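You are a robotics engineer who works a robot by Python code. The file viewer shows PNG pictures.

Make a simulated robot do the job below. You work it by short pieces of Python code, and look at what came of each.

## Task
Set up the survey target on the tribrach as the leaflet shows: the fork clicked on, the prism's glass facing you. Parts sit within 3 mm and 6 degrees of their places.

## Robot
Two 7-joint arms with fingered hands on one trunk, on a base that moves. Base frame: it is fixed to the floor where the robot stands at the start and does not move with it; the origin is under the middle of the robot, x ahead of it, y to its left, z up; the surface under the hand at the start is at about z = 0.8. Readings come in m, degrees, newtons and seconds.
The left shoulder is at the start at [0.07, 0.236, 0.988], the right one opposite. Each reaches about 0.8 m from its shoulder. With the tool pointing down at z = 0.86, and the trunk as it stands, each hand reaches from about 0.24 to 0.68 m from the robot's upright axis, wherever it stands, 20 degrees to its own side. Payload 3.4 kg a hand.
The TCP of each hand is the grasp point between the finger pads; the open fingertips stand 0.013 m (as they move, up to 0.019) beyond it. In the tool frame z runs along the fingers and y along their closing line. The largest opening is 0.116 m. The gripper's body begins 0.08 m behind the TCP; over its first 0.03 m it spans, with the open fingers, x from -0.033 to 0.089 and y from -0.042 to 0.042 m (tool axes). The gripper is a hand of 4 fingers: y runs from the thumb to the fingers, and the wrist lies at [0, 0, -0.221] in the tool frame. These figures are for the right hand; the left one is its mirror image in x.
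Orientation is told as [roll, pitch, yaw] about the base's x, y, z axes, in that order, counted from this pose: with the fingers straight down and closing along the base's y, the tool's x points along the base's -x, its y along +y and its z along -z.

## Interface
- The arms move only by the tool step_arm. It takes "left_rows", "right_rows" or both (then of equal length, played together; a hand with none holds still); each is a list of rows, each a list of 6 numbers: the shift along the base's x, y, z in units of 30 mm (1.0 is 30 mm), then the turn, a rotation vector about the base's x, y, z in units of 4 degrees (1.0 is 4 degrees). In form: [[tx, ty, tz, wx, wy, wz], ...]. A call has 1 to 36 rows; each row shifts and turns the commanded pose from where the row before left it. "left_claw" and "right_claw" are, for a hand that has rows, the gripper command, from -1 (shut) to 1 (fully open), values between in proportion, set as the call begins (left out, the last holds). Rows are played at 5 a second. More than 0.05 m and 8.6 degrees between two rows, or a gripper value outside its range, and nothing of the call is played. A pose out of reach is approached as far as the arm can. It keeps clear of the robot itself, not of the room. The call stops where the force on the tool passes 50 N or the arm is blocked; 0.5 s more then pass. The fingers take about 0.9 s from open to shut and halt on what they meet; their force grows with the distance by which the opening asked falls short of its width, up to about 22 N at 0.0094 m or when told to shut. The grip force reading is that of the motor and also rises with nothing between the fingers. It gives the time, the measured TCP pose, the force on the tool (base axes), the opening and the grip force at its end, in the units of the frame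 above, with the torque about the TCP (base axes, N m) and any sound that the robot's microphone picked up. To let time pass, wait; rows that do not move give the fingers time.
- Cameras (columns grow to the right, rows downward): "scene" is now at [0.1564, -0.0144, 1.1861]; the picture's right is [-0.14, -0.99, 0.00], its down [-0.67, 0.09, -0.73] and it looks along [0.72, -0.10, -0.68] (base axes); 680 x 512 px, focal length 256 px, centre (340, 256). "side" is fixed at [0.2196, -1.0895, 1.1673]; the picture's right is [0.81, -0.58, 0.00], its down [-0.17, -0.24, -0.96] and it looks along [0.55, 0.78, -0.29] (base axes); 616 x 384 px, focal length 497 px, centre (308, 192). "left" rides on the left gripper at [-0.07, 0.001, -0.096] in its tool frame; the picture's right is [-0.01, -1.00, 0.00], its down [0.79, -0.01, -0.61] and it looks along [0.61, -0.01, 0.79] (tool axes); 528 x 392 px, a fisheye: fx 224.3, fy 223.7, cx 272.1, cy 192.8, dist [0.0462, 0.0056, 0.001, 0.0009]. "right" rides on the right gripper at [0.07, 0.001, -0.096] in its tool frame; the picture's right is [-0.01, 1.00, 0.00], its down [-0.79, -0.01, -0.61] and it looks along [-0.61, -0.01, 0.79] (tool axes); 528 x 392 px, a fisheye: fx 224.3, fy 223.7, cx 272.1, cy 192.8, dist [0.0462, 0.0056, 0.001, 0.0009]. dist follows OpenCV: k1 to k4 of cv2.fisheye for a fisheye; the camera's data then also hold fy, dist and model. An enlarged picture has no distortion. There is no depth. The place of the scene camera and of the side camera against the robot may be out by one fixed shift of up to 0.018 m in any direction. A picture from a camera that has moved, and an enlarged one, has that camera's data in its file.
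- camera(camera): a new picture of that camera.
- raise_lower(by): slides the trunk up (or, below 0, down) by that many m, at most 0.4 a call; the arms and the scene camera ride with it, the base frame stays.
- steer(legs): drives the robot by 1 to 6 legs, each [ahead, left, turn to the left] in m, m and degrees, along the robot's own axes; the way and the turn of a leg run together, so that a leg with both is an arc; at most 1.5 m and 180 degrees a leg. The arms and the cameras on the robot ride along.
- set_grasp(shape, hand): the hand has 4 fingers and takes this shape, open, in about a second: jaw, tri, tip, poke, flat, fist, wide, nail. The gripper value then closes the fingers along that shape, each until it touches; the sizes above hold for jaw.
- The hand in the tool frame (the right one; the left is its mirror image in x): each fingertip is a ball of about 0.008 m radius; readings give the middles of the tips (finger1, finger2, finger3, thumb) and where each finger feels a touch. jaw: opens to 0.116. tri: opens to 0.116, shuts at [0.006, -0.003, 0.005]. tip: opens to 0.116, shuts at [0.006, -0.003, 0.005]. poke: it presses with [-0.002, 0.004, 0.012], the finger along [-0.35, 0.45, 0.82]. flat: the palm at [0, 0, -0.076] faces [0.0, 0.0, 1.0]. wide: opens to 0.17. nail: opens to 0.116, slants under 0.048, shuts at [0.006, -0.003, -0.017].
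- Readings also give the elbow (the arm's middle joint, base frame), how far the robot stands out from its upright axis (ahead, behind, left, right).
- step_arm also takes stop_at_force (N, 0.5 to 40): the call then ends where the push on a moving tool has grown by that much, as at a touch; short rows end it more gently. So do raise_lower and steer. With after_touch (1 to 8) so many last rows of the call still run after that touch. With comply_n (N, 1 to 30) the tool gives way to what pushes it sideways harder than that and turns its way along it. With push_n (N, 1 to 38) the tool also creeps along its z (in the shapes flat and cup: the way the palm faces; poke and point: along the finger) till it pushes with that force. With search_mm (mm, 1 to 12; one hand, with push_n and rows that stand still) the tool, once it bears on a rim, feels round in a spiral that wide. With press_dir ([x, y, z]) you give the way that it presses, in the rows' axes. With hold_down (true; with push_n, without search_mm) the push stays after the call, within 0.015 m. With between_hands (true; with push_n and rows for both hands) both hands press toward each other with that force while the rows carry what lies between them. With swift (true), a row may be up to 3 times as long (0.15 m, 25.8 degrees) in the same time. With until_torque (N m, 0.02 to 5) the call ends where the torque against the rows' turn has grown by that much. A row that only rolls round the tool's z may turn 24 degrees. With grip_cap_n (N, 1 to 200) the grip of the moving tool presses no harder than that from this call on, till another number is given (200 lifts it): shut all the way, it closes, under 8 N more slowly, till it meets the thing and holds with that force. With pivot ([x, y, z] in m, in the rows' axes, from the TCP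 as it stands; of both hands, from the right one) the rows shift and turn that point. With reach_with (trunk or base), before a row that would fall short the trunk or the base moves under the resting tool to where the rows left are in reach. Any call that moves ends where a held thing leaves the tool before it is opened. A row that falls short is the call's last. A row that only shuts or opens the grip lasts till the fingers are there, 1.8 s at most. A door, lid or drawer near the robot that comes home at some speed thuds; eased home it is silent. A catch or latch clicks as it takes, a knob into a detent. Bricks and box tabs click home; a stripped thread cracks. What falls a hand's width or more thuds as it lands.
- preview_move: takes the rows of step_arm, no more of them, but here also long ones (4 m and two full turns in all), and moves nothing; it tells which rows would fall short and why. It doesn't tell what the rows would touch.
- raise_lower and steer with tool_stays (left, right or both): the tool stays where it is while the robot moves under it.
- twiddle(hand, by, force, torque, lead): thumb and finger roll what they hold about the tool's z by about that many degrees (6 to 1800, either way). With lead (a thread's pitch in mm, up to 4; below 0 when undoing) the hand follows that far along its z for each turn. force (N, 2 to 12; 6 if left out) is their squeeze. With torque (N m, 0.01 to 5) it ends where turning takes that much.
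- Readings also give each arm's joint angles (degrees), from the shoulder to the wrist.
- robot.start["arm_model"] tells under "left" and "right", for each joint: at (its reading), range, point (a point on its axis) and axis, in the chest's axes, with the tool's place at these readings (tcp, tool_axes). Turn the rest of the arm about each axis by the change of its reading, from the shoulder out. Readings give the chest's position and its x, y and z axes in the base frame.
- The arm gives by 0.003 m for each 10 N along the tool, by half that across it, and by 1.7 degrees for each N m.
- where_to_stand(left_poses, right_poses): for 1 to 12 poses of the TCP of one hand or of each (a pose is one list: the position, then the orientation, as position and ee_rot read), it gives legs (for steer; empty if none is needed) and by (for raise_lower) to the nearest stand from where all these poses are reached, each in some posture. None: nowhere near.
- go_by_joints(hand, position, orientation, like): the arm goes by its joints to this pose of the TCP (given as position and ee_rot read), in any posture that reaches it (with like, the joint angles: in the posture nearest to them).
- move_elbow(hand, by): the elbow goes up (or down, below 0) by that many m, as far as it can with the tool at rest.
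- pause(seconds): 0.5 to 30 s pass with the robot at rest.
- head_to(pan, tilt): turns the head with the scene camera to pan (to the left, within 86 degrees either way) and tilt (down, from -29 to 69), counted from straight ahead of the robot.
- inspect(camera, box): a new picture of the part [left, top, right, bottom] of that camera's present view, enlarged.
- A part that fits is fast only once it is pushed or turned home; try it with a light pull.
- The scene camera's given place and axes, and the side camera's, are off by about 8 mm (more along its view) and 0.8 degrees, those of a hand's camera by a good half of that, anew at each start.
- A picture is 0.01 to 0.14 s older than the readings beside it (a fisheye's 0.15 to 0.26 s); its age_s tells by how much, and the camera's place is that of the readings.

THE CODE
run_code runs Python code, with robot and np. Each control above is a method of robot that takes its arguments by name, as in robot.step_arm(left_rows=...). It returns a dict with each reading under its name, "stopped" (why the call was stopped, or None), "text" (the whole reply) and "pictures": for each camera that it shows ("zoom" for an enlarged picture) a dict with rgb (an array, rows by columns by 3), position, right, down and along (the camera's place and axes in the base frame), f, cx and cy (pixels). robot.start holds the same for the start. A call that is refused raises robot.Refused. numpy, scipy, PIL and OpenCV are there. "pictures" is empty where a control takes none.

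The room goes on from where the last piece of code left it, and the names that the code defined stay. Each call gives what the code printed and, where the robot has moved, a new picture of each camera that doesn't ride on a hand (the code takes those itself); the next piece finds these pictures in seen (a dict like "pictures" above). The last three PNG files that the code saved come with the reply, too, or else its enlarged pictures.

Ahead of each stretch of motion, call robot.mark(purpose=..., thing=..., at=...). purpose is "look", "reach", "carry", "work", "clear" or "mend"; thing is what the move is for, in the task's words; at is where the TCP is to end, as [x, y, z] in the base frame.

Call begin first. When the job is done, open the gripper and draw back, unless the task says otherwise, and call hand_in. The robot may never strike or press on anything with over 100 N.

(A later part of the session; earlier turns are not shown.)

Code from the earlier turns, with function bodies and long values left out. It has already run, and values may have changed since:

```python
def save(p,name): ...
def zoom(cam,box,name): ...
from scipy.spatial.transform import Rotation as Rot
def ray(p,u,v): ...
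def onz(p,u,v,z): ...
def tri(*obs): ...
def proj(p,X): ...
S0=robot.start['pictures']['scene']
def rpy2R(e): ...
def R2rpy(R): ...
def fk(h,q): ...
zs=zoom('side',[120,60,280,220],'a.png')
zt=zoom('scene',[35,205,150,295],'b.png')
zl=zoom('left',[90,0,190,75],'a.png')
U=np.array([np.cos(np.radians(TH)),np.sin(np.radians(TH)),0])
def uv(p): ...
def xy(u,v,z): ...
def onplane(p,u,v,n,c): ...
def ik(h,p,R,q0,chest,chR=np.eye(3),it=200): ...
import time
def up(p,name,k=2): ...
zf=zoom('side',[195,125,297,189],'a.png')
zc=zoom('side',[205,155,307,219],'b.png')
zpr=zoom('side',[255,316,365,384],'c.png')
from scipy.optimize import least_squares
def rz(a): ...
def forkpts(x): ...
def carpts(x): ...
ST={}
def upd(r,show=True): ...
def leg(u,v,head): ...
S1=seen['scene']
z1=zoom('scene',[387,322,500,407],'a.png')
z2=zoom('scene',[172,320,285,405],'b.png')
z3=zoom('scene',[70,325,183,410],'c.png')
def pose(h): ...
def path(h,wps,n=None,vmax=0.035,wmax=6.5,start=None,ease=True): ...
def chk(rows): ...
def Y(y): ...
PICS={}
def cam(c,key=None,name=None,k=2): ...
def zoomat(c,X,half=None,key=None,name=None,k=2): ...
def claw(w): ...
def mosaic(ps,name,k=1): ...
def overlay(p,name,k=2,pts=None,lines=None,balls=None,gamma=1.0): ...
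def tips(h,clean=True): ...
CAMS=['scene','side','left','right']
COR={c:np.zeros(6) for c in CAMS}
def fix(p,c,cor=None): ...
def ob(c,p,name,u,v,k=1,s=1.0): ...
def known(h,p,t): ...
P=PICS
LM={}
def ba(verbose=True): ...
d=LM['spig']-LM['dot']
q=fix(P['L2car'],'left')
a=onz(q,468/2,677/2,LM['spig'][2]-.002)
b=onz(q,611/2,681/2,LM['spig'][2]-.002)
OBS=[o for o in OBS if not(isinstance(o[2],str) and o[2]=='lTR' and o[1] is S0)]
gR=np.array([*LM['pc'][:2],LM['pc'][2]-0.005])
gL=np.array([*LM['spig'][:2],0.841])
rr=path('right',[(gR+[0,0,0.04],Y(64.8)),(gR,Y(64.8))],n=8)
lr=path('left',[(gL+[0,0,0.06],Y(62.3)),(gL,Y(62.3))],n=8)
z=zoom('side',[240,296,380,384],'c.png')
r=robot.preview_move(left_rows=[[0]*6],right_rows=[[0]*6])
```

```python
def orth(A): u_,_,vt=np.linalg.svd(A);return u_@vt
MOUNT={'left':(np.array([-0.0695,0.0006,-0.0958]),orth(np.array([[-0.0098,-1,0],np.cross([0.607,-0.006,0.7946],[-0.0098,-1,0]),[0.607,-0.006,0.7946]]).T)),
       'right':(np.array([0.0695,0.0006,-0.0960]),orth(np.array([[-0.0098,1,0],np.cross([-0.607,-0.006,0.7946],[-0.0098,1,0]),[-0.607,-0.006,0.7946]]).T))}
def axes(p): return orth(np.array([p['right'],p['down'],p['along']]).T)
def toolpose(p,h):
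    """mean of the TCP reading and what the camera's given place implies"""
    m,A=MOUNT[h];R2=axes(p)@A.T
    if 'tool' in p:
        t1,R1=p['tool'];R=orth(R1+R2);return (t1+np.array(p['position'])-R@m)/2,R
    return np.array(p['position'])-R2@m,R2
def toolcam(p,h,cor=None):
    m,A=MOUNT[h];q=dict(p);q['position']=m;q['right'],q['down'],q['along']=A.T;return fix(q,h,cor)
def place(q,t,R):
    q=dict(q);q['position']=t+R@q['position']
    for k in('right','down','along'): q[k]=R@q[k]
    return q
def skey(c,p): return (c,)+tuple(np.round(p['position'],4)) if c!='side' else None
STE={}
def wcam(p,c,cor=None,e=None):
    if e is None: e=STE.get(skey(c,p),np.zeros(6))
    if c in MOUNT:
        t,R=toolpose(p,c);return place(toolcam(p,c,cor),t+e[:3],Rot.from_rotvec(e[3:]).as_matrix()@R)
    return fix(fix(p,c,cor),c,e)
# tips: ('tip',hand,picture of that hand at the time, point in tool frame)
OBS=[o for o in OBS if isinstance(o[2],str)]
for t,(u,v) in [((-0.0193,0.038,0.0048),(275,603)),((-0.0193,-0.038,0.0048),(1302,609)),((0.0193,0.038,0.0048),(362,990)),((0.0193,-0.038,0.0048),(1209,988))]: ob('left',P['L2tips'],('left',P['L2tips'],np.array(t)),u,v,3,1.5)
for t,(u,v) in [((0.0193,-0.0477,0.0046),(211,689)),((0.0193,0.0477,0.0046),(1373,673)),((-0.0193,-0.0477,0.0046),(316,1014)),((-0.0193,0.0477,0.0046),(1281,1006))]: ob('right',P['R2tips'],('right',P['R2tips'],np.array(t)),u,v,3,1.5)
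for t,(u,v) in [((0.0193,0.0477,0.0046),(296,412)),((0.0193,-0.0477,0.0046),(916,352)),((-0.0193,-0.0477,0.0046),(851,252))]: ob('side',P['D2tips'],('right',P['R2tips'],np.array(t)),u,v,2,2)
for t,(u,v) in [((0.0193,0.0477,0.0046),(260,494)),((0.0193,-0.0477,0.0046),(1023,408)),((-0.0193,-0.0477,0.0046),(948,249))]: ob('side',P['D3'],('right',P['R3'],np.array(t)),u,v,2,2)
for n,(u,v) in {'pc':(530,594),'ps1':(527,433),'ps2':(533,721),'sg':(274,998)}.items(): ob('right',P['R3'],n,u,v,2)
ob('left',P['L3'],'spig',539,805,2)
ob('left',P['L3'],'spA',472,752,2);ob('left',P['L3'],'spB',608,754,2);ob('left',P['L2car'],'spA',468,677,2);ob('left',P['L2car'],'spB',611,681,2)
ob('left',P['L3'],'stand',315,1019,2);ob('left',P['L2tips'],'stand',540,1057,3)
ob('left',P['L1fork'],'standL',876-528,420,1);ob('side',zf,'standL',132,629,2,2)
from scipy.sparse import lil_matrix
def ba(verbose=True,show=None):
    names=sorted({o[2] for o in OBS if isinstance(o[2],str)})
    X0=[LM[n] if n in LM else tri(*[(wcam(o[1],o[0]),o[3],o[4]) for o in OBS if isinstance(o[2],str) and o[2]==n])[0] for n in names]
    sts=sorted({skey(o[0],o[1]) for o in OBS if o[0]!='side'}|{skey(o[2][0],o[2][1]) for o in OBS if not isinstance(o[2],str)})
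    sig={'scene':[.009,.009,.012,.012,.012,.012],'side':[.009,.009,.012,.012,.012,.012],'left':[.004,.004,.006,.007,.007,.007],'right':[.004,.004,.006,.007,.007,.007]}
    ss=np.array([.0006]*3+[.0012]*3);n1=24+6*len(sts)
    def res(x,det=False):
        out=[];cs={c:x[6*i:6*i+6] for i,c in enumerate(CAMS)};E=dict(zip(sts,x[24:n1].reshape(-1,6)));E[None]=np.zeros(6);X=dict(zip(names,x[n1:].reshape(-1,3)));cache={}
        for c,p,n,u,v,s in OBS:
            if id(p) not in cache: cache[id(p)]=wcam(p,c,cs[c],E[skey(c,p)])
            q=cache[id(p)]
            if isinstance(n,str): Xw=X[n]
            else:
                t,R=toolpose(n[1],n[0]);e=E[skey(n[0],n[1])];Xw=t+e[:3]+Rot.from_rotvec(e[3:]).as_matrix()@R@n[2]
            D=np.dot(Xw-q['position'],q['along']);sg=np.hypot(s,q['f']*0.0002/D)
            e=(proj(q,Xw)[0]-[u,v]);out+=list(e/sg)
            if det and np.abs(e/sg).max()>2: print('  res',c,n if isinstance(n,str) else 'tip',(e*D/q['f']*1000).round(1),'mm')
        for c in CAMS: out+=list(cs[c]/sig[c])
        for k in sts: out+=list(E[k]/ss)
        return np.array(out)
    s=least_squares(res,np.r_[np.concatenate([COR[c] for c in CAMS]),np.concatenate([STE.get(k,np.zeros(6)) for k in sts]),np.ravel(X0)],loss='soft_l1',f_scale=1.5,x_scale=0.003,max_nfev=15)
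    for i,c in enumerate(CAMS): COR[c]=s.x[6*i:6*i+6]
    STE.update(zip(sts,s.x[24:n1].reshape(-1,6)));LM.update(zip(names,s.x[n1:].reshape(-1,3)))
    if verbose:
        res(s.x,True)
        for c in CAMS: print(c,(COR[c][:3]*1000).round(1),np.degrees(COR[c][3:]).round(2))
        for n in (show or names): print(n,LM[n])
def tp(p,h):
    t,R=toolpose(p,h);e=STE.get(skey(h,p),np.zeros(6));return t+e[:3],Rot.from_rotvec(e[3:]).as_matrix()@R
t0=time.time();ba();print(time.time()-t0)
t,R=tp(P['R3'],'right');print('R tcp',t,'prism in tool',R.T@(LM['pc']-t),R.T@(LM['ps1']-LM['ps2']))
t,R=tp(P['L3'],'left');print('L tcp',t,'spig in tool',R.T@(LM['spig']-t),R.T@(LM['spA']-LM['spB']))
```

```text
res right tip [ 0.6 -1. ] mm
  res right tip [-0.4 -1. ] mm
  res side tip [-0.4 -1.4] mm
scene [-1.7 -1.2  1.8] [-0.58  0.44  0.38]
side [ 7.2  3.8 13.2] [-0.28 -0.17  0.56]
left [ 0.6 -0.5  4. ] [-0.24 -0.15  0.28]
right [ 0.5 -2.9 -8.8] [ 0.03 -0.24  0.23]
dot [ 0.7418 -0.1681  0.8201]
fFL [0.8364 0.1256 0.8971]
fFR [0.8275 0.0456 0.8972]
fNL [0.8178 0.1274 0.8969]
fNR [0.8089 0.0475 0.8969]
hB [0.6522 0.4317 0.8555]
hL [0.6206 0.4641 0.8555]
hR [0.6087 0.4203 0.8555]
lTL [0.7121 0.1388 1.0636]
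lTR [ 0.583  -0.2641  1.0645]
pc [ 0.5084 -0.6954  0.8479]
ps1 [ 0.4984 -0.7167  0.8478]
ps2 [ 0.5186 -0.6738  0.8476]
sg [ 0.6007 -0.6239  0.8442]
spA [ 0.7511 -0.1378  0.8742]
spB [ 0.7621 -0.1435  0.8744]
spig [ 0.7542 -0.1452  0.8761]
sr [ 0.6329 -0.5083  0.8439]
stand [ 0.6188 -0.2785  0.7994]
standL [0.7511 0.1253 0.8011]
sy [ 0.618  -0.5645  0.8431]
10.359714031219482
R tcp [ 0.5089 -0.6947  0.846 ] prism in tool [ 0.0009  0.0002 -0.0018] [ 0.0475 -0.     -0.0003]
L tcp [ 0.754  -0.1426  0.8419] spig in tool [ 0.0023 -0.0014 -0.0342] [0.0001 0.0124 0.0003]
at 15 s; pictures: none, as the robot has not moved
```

```python
def row(d,w=(0,0,0)): return [float(x) for x in (*(np.array(d)/0.03),*(np.array(w)/4))]
_,RR_=tp(P['R3'],'right');_,RL_=tp(P['L3'],'left')
r=upd(robot.step_arm(left_rows=[row(RL_@[0.0023,-0.0014,0.0005])],right_rows=[row(RR_@[0.0009,0.0002,0.0035])]),False)
r=upd(robot.step_arm(left_rows=[[0]*6]*3,right_rows=[[0]*6]*3,left_claw=-1,right_claw=-1))
print(r['left_fingertips'],r['right_fingertips'])
def hz(h,key,box=(162,110,382,250)):
    z=robot.inspect(camera=h,box=list(box))['pictures']['zoom'];z['tool']=pose(h);P[key]=z;return z
def tipballs(h): return [(np.array(c),0.008) for c in ST[h+'_fingertips']]
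z=hz('left','L4');overlay(toolcam(z,'left'),'a.png',2,balls=tipballs('left'),gamma=0.7)
z=hz('right','R4');overlay(toolcam(z,'right'),'b.png',2,balls=tipballs('right'),gamma=0.7)
z=zoom('side',[240,296,380,384],'c.png');P['D4']=z;up(z,'c.png')
```

```text
stopped: None t 19.4
left [0.7545, -0.1464, 0.8412] uv [0.7664 0.0579 0.8412] [0.1, 0.1, 62.5] F [0.2, 0.8, -0.5] T [0.0, 0.02, -0.01] open 0.0088 15.4 q [76.5, 32.1, -123.5, 65.7, -83.6, 48.2, 22.2] elb [0.5581 0.1634 1.2633]
right [0.5074, -0.6966, 0.8407] uv [ 0.6732 -0.538   0.8407] [0.3, -0.2, 64.8] F [-0.6, 0.2, -0.1] T [0.04, 0.0, 0.02] open 0.0396 15.3 q [76.8, 56.8, -123.9, 89.4, -99.3, 45.3, 48.8] elb [ 0.4875 -0.65    1.2821]
base [0.1919, -0.2559, -15.1] [ 0.2526 -0.1962] chest [0.1974, -0.2596, 1.3347]
  > left_touch: [[-0.0149, 0.0073, 0.0046], -, -, [-0.0146, -0.0096, 0.0028]]
  > right_touch: [[0.0152, 0.0229, 0.0042], [-0.0162, 0.023, 0.0034], [-0.0167, -0.0235, 0.0027], [0.0148, -0.0224, 0.0033]]
  > left joints allow a turn about the tool's z of: [190.0, -150.0]
  > right joints allow a turn about the tool's z of: [120.0, -220.0]
[[-0.0193, 0.0122, 0.0041], [0.0199, 0.0045, 0.0041], [0.0193, -0.0047, 0.0031], [-0.0198, -0.0122, 0.003]] [[0.0199, 0.0258, 0.0045], [-0.019, 0.0278, 0.0057], [-0.0191, -0.0279, 0.0036], [0.0192, -0.0264, 0.0045]]
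at 19 s; pictures: scene, side, a.png, b.png, c.png
```

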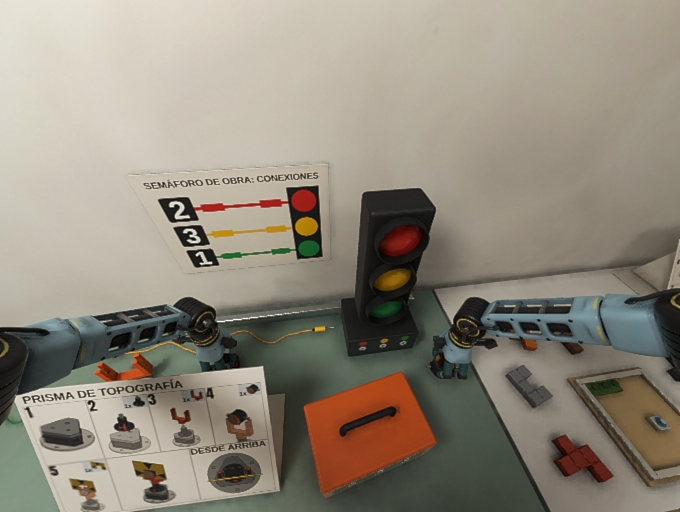

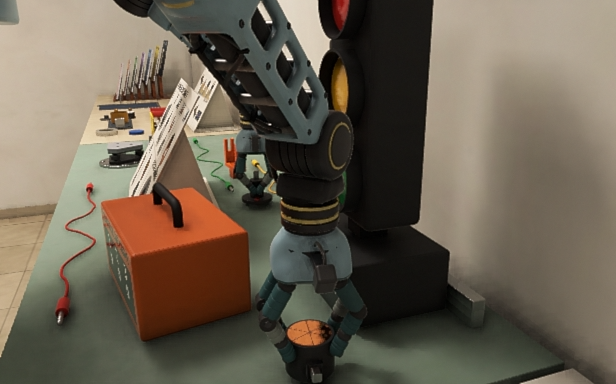

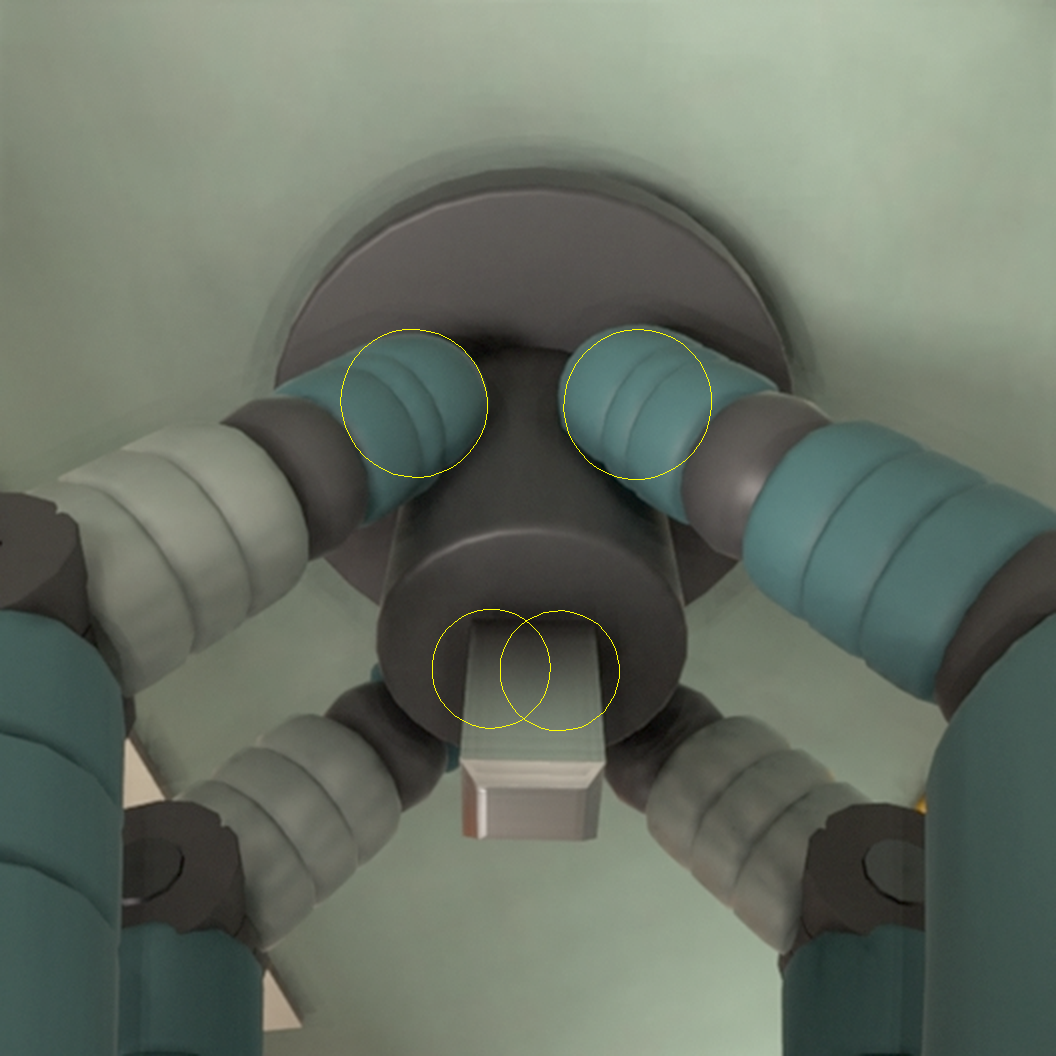

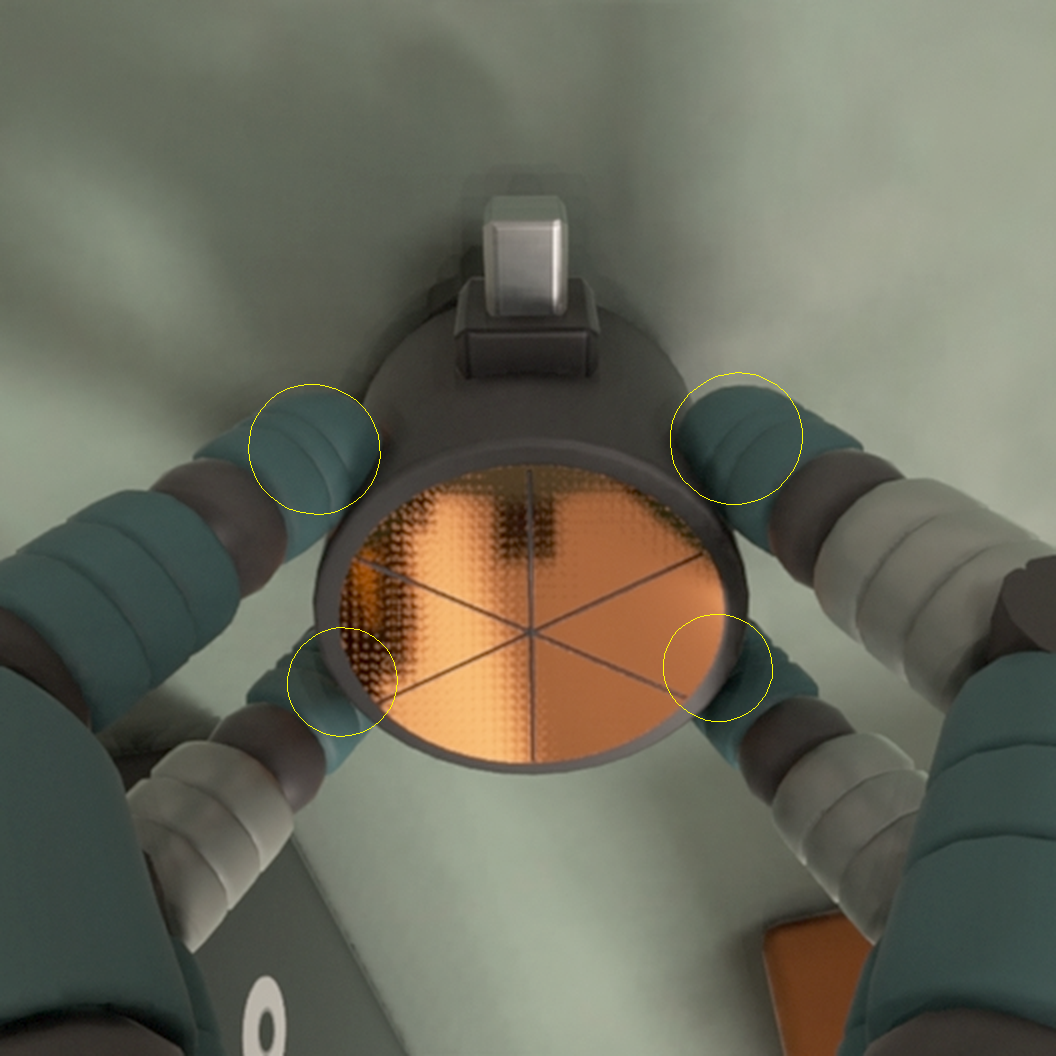

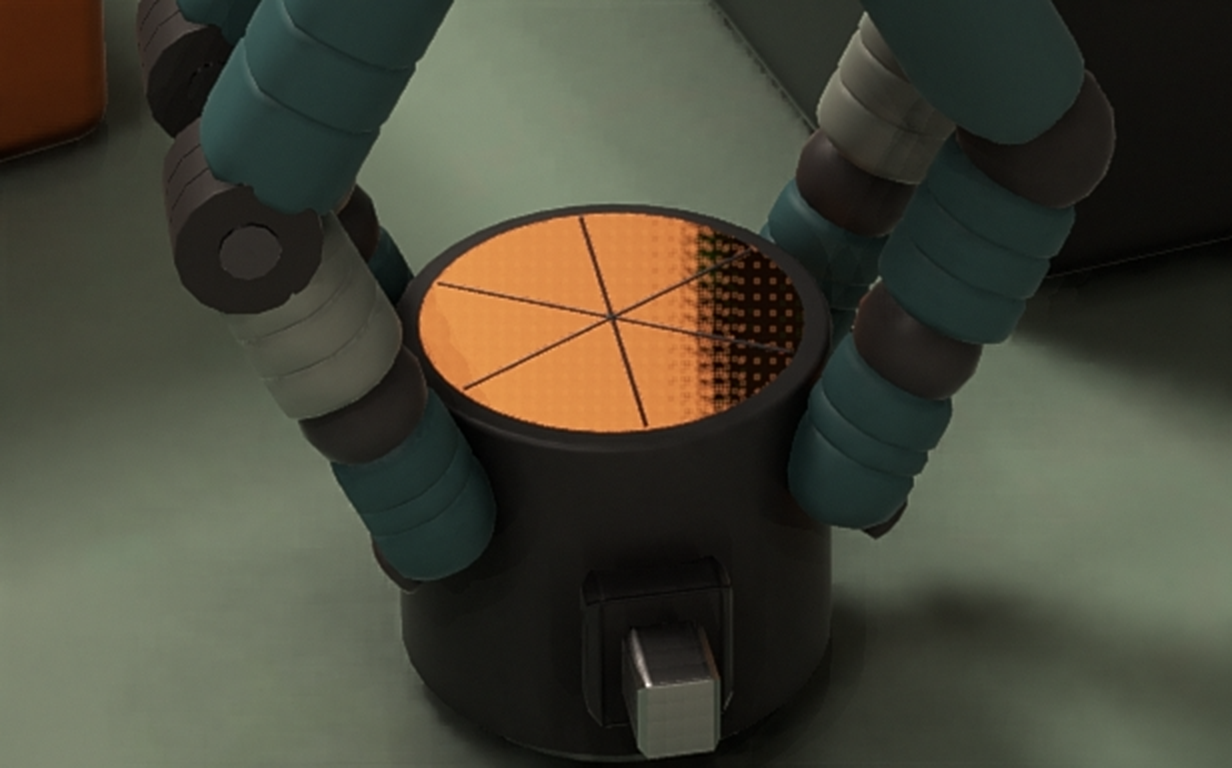

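```python
robot.mark(purpose='carry',thing='carrier and prism',at=[0.7545,-0.146,0.876])
rows=[row([0,0,d]) for d in (0.004,0.007,0.010,0.008,0.006)]
r=upd(robot.step_arm(left_rows=rows,right_rows=rows))
print(r['left_fingertips'],r['right_fingertips'])
z=hz('left','L5');overlay(toolcam(z,'left'),'a.png',2,balls=tipballs('left'),gamma=0.7)
z=hz('right','R5');overlay(toolcam(z,'right'),'b.png',2,balls=tipballs('right'),gamma=0.7)
z=zoom('side',[205,140,307,204],'c.png');P['D5']=z;overlay(z,'c.png',2,gamma=0.7)
```

```text
stopped: None t 21.3
left [0.7528, -0.1478, 0.8766] uv [0.7651 0.0561 0.8766] [0.2, 0.2, 62.3] F [0.2, 1.0, -2.4] T [-0.01, 0.0, 0.0] open 0.0083 21.9 q [81.9, 35.7, -123.6, 73.1, -84.9, 51.3, 25.1] elb [0.5534 0.1776 1.2861]
right [0.5084, -0.6949, 0.8764] uv [ 0.6737 -0.5361  0.8764] [0.2, -0.2, 64.8] F [-0.8, 0.3, -2.7] T [0.0, -0.02, 0.01] open 0.039 22.3 q [81.3, 61.3, -122.9, 95.7, -100.2, 50.3, 49.5] elb [ 0.4759 -0.6615  1.2992]
base [0.1919, -0.2559, -15.1] [ 0.2526 -0.1962] chest [0.1975, -0.2599, 1.3347]
  > left_touch: [[-0.0152, 0.0083, 0.0034], -, -, [-0.0164, -0.0081, 0.002]]
  > right_touch: [[0.0151, 0.0235, 0.0036], [-0.0158, 0.0226, 0.0035], [-0.0165, -0.0232, 0.0046], [0.0158, -0.0223, 0.0046]]
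  > left joints allow a turn about the tool's z of: [190.0, -150.0]
  > right joints allow a turn about the tool's z of: [120.0, -220.0]
[[-0.0185, 0.0106, 0.0035], [0.0199, 0.0045, 0.0041], [0.0193, -0.0047, 0.0031], [-0.0211, -0.0098, 0.0024]] [[0.0199, 0.0258, 0.0045], [-0.019, 0.027, 0.0044], [-0.0189, -0.0272, 0.0037], [0.0192, -0.0264, 0.0045]]
at 21 s; pictures: scene, side, a.png, b.png, c.png
```

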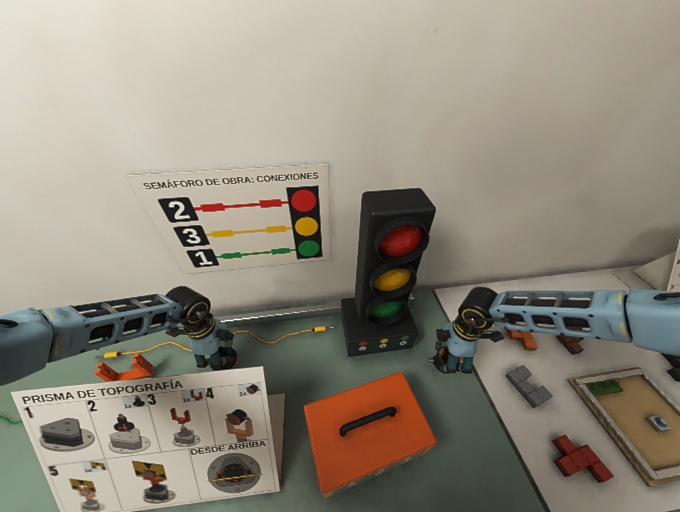

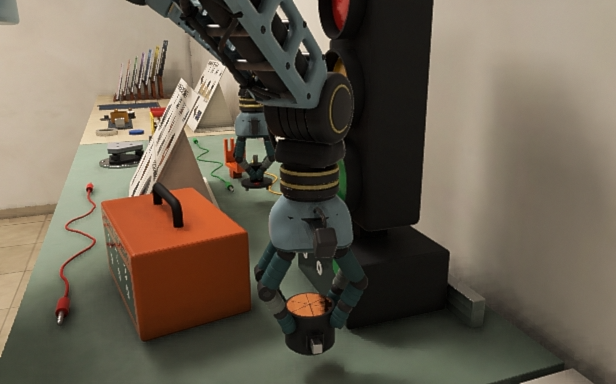

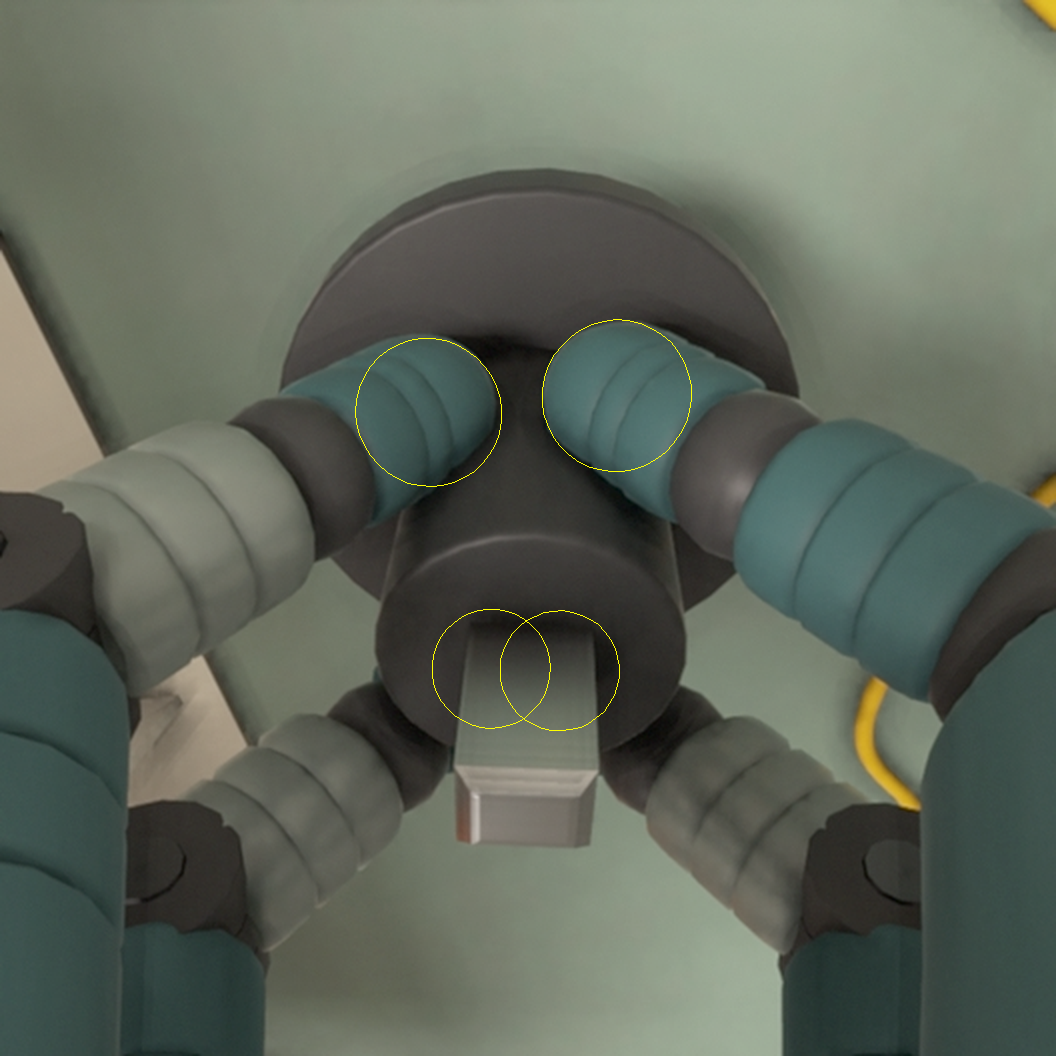

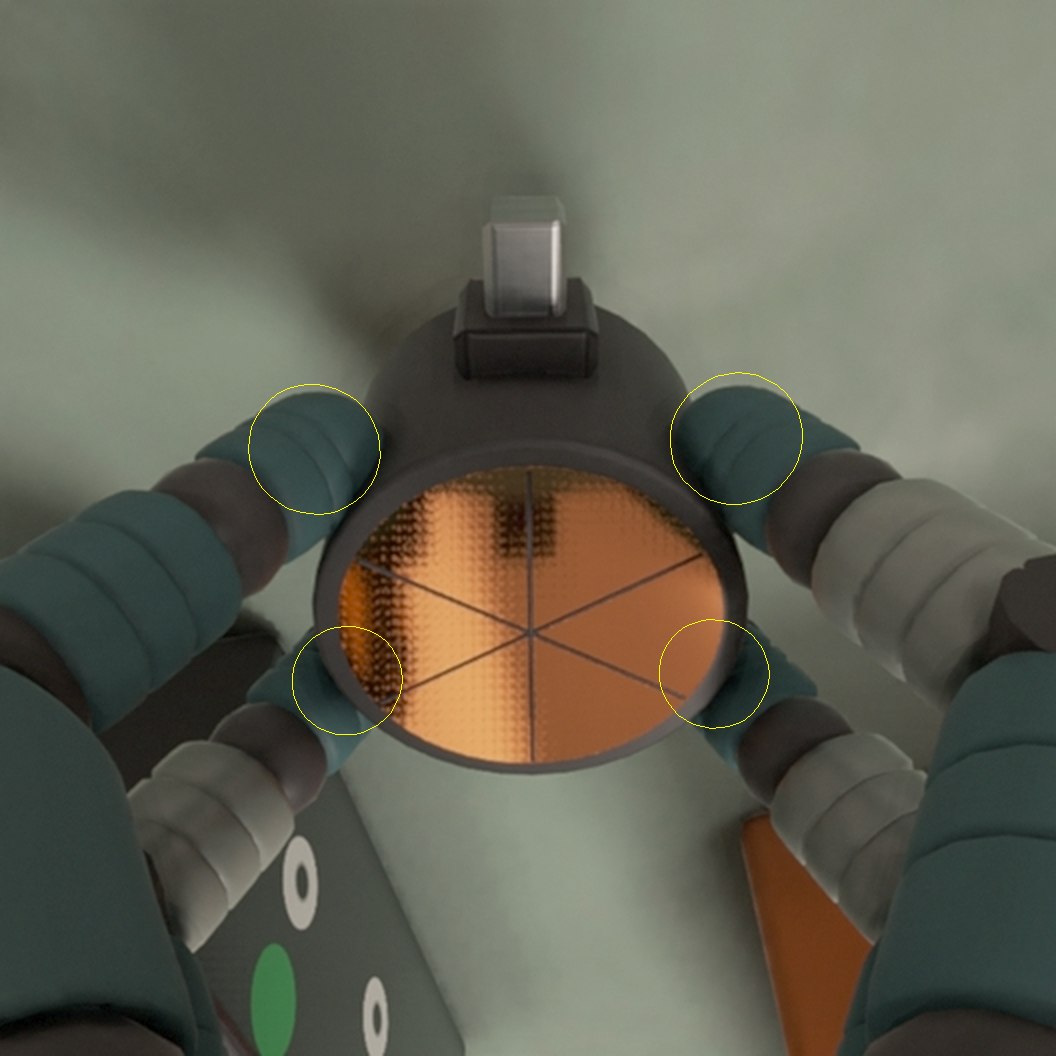

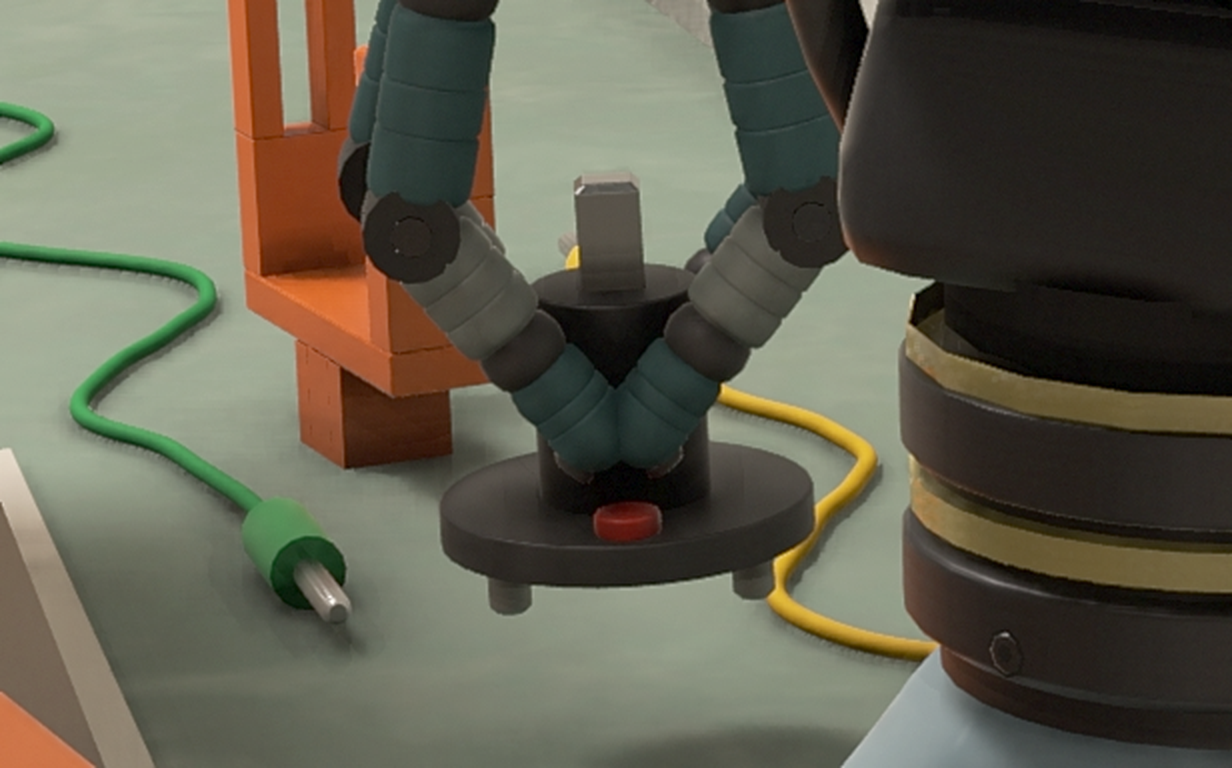

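```python
TC=(LM['hB']+LM['hL']+LM['hR'])/3;d=LM['hL']-LM['hR'];TY=np.degrees(np.arctan2(d[1],d[0]))-90;print(TC,uv(TC),TY,np.linalg.norm(d))
FC=(LM['fFL']+LM['fFR']+LM['fNL']+LM['fNR'])/4;d=LM['fFL']+LM['fNL']-LM['fFR']-LM['fNR'];FY=np.degrees(np.arctan2(d[1],d[0]))-90;print(FC,uv(FC),FY)
b=ST['robot x, y, heading'];B1=np.array([b[0],b[1],0])
def longrows(h,wps,start=None):
    p,R=start or pose(h);rows=[]
    for q,Rq in wps:
        rows.append(row(np.array(q)-p,np.degrees(Rot.from_matrix(Rq@R.T).as_rotvec())));p,R=np.array(q),Rq
    return rows
for (u0,v0) in [(0.26,0.14),(0.26,0.19)]:
    sh=B1-xy(u0,v0,0);pl=pose('left')[0]
    W=[(pl+[0,0,0.13],Y(62))]+[(p_+sh,R_) for p_,R_ in [(xy(0.68,0.52,1.0),Y(30)),(TC+[0,0,0.1],Y(TY)),(TC+[0,0,0.033],Y(TY)),(TC+[0,0,0.13],Y(TY)),(xy(0.72,0.5,1.0),Y(40)),(FC+[0,0,0.05],Y(FY+90)),(FC+[0,0,-0.063],Y(FY+90)),(FC+[0,0,0.05],Y(FY+90)),(xy(0.72,0.5,1.0),Y(80)),(TC+[0,0,0.14],Y(TY+90)),(TC+[0,0,0.083],Y(TY+90))]]
    print(u0,v0,robot.preview_move(left_rows=longrows('left',W))['text'].split('\n')[0:3])
    q=ST['left_joint angles']
    for p_,R_ in W:
        q,e,pts=ik('left',p_,R_,q,np.array(ST['chest position']),np.array(ST['chest axes']).T);print('  ',uv(p_-sh).round(3),q.round(0),round(e,4),'elb',uv(pts[3]-sh).round(3))
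```

```text
[0.6271 0.4387 0.8555] [0.4891 0.5887 0.8555] -15.2642731725592 0.045406690872005634
[0.8226 0.0865 0.897 ] [0.7707 0.3005 0.897 ] -6.33768905008327
0.26 0.14 ['every row is in reach', 'left fingertips at the last pose, as now bent (base frame): [[0.526, 0.139, 0.934], [0.522, 0.101, 0.933], [0.532, 0.098, 0.934], [0.547, 0.135, 0.936]]']
   [0.772 0.392 1.007] [  99.   45. -122.   89.  -82.   65.   28.] 0.0 elb [0.543 0.55  1.353]
   [0.68 0.52 1.  ] [ 106.   75. -129.  106.  -93.   67.  -15.] 0.0 elb [0.424 0.633 1.343]
   [0.489 0.589 0.956] [  98.  121. -128.  127. -114.   68.  -78.] 0.0 elb [0.212 0.619 1.301]
   [0.489 0.589 0.889] [ 101.  112. -144.  118. -118.   55.  -73.] 0.0001 elb [0.252 0.634 1.296]
   [0.489 0.589 0.986] [  98.  124. -122.  131. -111.   74.  -80.] 0.0 elb [0.201 0.613 1.302]
   [0.72 0.5  1.  ] [ 104.   65. -128.   98.  -87.   64.   -5.] 0.0 elb [0.468 0.613 1.351]
   [0.771 0.301 0.947] [  91.   29. -123.   82.  -84.   58.   60.] 0.0001 elb [0.584 0.484 1.325]
   [0.771 0.301 0.834] [  75.   19. -124.   62.  -84.   49.   54.] 0.0 elb [0.585 0.443 1.251]
   [0.771 0.301 0.947] [  91.   28. -123.   82.  -83.   58.   60.] 0.0 elb [0.584 0.484 1.325]
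   [0.72 0.5  1.  ] [ 105.   65. -130.   98.  -87.   64.   35.] 0.0 elb [0.469 0.612 1.354]
   [0.489 0.589 0.996] [ 105.  128. -124.  131. -112.   80.    8.] 0.0 elb [0.191 0.603 1.28 ]
   [0.489 0.589 0.939] [ 107.  124. -136.  125. -117.   70.   10.] 0.0 elb [0.208 0.612 1.277]
0.26 0.19 ['every row is in reach', 'left fingertips at the last pose, as now bent (base frame): [[0.513, 0.091, 0.934], [0.509, 0.052, 0.933], [0.518, 0.05, 0.934], [0.534, 0.087, 0.936]]']
   [0.772 0.442 1.007] [  99.   45. -122.   89.  -82.   65.   28.] 0.0 elb [0.543 0.6   1.353]
   [0.68 0.52 1.  ] [ 105.   70. -128.  110.  -93.   66.   -5.] 0.0 elb [0.449 0.673 1.348]
   [0.489 0.589 0.956] [  98.  118. -132.  135. -119.   68.  -67.] 0.0 elb [0.224 0.674 1.301]
   [0.489 0.589 0.889] [  92.  104. -142.  125. -124.   52.  -57.] 0.0 elb [0.285 0.694 1.311]
   [0.489 0.589 0.986] [  93.  120. -122.  138. -114.   71.  -68.] 0.0 elb [0.216 0.672 1.315]
   [0.72 0.5  1.  ] [  99.   61. -122.  101.  -90.   66.    4.] 0.0 elb [0.486 0.652 1.345]
   [0.771 0.301 0.947] [  87.   22. -117.   78.  -87.   62.   64.] 0.0 elb [0.594 0.506 1.309]
   [0.771 0.301 0.834] [  72.   13. -119.   57.  -88.   53.   57.] 0.0 elb [0.587 0.463 1.237]
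   [0.771 0.301 0.947] [  87.   22. -117.   78.  -87.   62.   64.] 0.0 elb [0.594 0.506 1.309]
   [0.72 0.5  1.  ] [ 100.   61. -123.  101.  -90.   66.   44.] 0.0 elb [0.487 0.651 1.347]
   [0.489 0.589 0.996] [  99.  123. -125.  139. -114.   77.   20.] 0.0 elb [0.205 0.665 1.299]
   [0.489 0.589 0.939] [  99.  117. -137.  132. -121.   66.   24.] 0.0 elb [0.232 0.677 1.298]
at 21 s; pictures: scene, side
```

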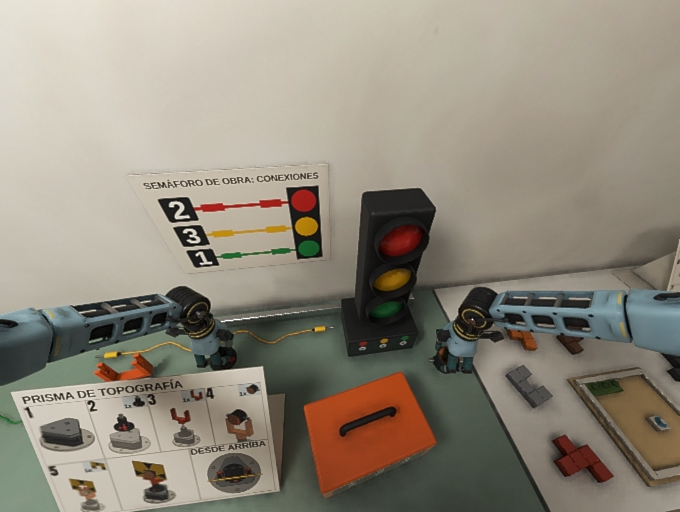

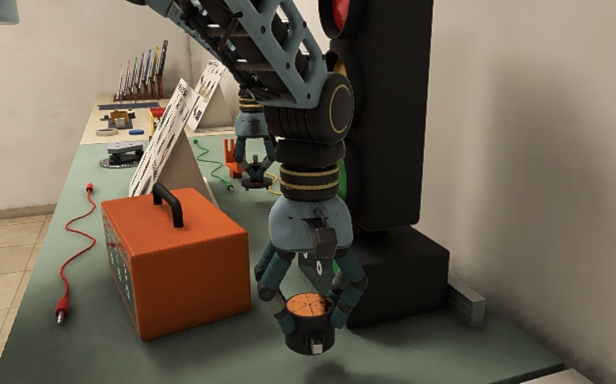

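```python
pl,Rl=pose('left');pr,Rr=pose('right')
lr=path('left',[(pl+[0,0,0.125]+0.008*U,Y(62.3))],n=11);rr=path('right',[(pr+[0,0,0.11],Y(67)),(xy(0.60,-0.53,1.14),Y(74.7))],n=11);chk(lr);chk(rr)
print(robot.preview_move(left_rows=lr,right_rows=rr)['text'].split('\n')[0])
robot.mark(purpose='carry',thing='carrier',at=(TC+[0,0,0.09]).tolist())
r=upd(robot.step_arm(left_rows=lr,right_rows=rr))
print(r['left_fingertips'])
if r['stopped'] is None and r['left_gripper_force']>15 and r['left_wrist_force'][2]<-1:
    r=upd(robot.steer(legs=[leg(0.255,0.14,ST['robot x, y, heading'][2])]))
    print(r['left_fingertips'])
z=hz('left','L6');overlay(toolcam(z,'left'),'a.png',2,balls=tipballs('left'),gamma=0.7)
```

```text
11 rows; max step 0.013325078552287317 0.030089642625060288
11 rows; max step 0.0316997346194218 1.3476442445062766
every row is in reach
stopped: None t 24.0
left [0.7615, -0.1487, 1.0009] uv [0.7737 0.0575 1.0009] [0.1, 0.2, 62.4] F [-0.7, -0.9, -3.7] T [0.0, 0.01, 0.02] open 0.0083 21.9 q [97.9, 43.7, -121.6, 86.4, -81.9, 64.4, 26.7] elb [0.5377 0.2113 1.3478]
right [0.4373, -0.6701, 1.1398] uv [ 0.5986 -0.531   1.1398] [-0.2, 0.1, 74.4] F [0.1, -0.3, -3.2] T [0.03, 0.0, 0.01] open 0.0394 22.1 q [109.6, 91.6, -103.8, 132.4, -86.8, 94.4, 41.6] elb [ 0.3483 -0.7073  1.3374]
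base [0.1919, -0.2559, -15.1] [ 0.2526 -0.1962] chest [0.1964, -0.2596, 1.3349]
  > left_touch: [[-0.0148, 0.0077, 0.0047], -, -, [-0.0164, -0.0082, 0.0018]]
  > right_touch: [[0.0152, 0.0217, 0.0035], [-0.0158, 0.0229, 0.0038], [-0.0163, -0.0231, 0.0039], [0.0161, -0.0217, 0.0037]]
  > left joints allow a turn about the tool's z of: [190.0, -150.0]
  > right joints allow a turn about the tool's z of: [130.0, -210.0]
[[-0.0185, 0.0106, 0.0035], [0.0199, 0.0045, 0.0041], [0.0193, -0.0047, 0.0031], [-0.0211, -0.0098, 0.0024]]
stopped: None t 27.1
left [0.8518, 0.1746, 1.0002] uv [0.7755 0.3932 1.0002] [0.2, 0.0, 62.2] F [-0.2, -0.9, -2.7] T [-0.03, 0.03, 0.03] open 0.0083 22.0 q [97.9, 43.6, -121.6, 86.3, -81.8, 64.4, 26.7] elb [0.542  0.5467 1.3513]
right [0.5295, -0.3469, 1.1398] uv [ 0.6023 -0.1949  1.1398] [-0.1, 0.0, 74.4] F [0.1, -0.1, -3.3] T [-0.02, 0.03, 0.02] open 0.0389 21.7 q [109.5, 91.5, -103.7, 132.3, -86.7, 94.5, 41.5] elb [ 0.3494 -0.3722  1.3355]
base [0.2832, 0.0639, -15.0] [0.2563 0.1364] chest [0.2873, 0.0641, 1.3359]
  > left_touch: [[-0.0151, 0.0073, 0.0049], -, -, [-0.0151, -0.0076, 0.0023]]
  > right_touch: [[0.0155, 0.0224, 0.004], [-0.0158, 0.0236, 0.004], [-0.0178, -0.0226, 0.0036], [0.016, -0.0227, 0.004]]
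[[-0.0185, 0.0106, 0.0035], [0.0199, 0.0045, 0.0041], [0.0193, -0.0047, 0.0031], [-0.0211, -0.0098, 0.0024]]
at 27 s; pictures: scene, side, a.png
```

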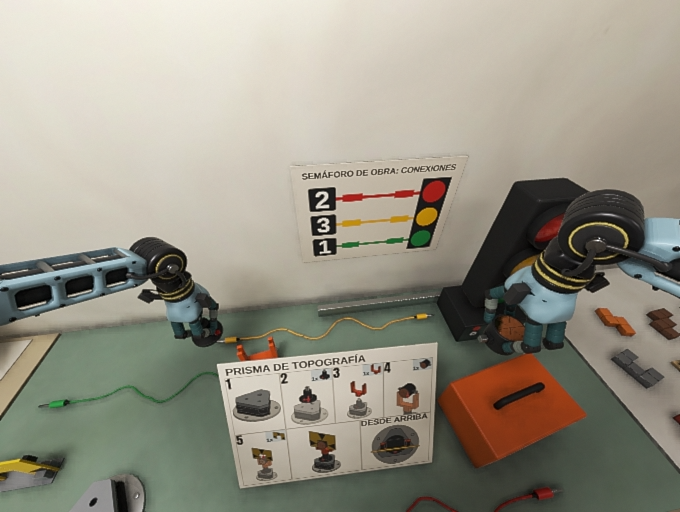

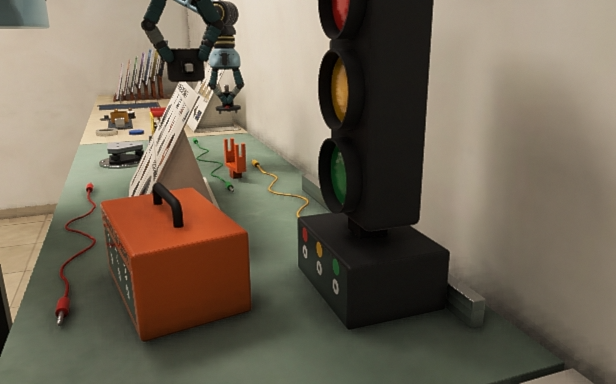

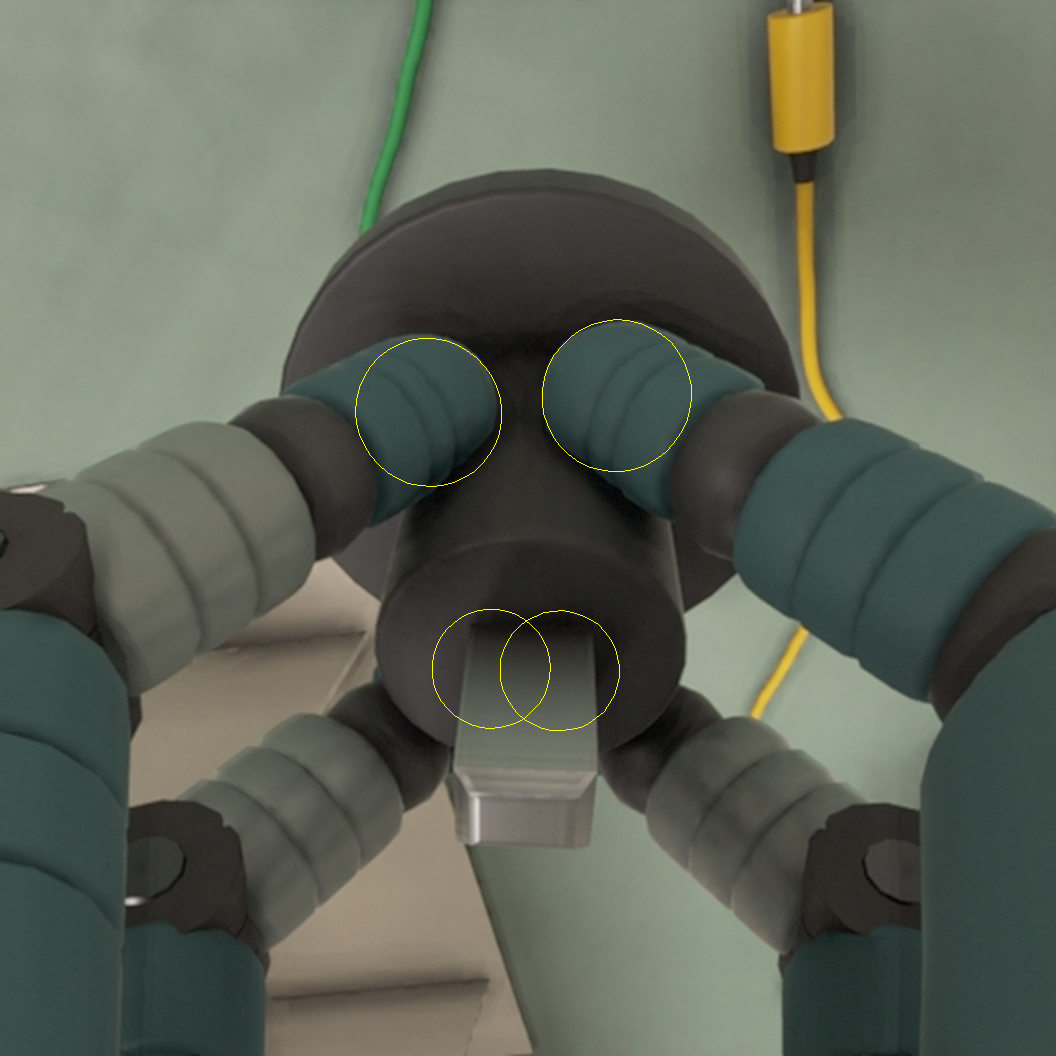

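```python
P['S2fork']=zoomat('scene',FC)
robot.mark(purpose='look',thing='tribrach',at=ST['left_position'])
r=upd(robot.head_to(pan=50,tilt=52),False)
P['S3']=cam('scene')
z=zoomat('scene',TC,key='S3trib',name='a.png')
pl,Rl=pose('left')
zs_=zoomat('scene',pl,key='S3car');zd_=zoomat('side',pl+[0,0,-0.005],key='D6car')
overlay(zs_,'b.png',2,gamma=0.7);overlay(zd_,'c.png',2,gamma=0.7)
P['D6trib']=zoomat('side',TC);P['S3plate']=zoomat('scene',xy(0.6,0.82,0.86))
```

```text
at 29 s; pictures: scene, side, a.png, b.png, c.png
```

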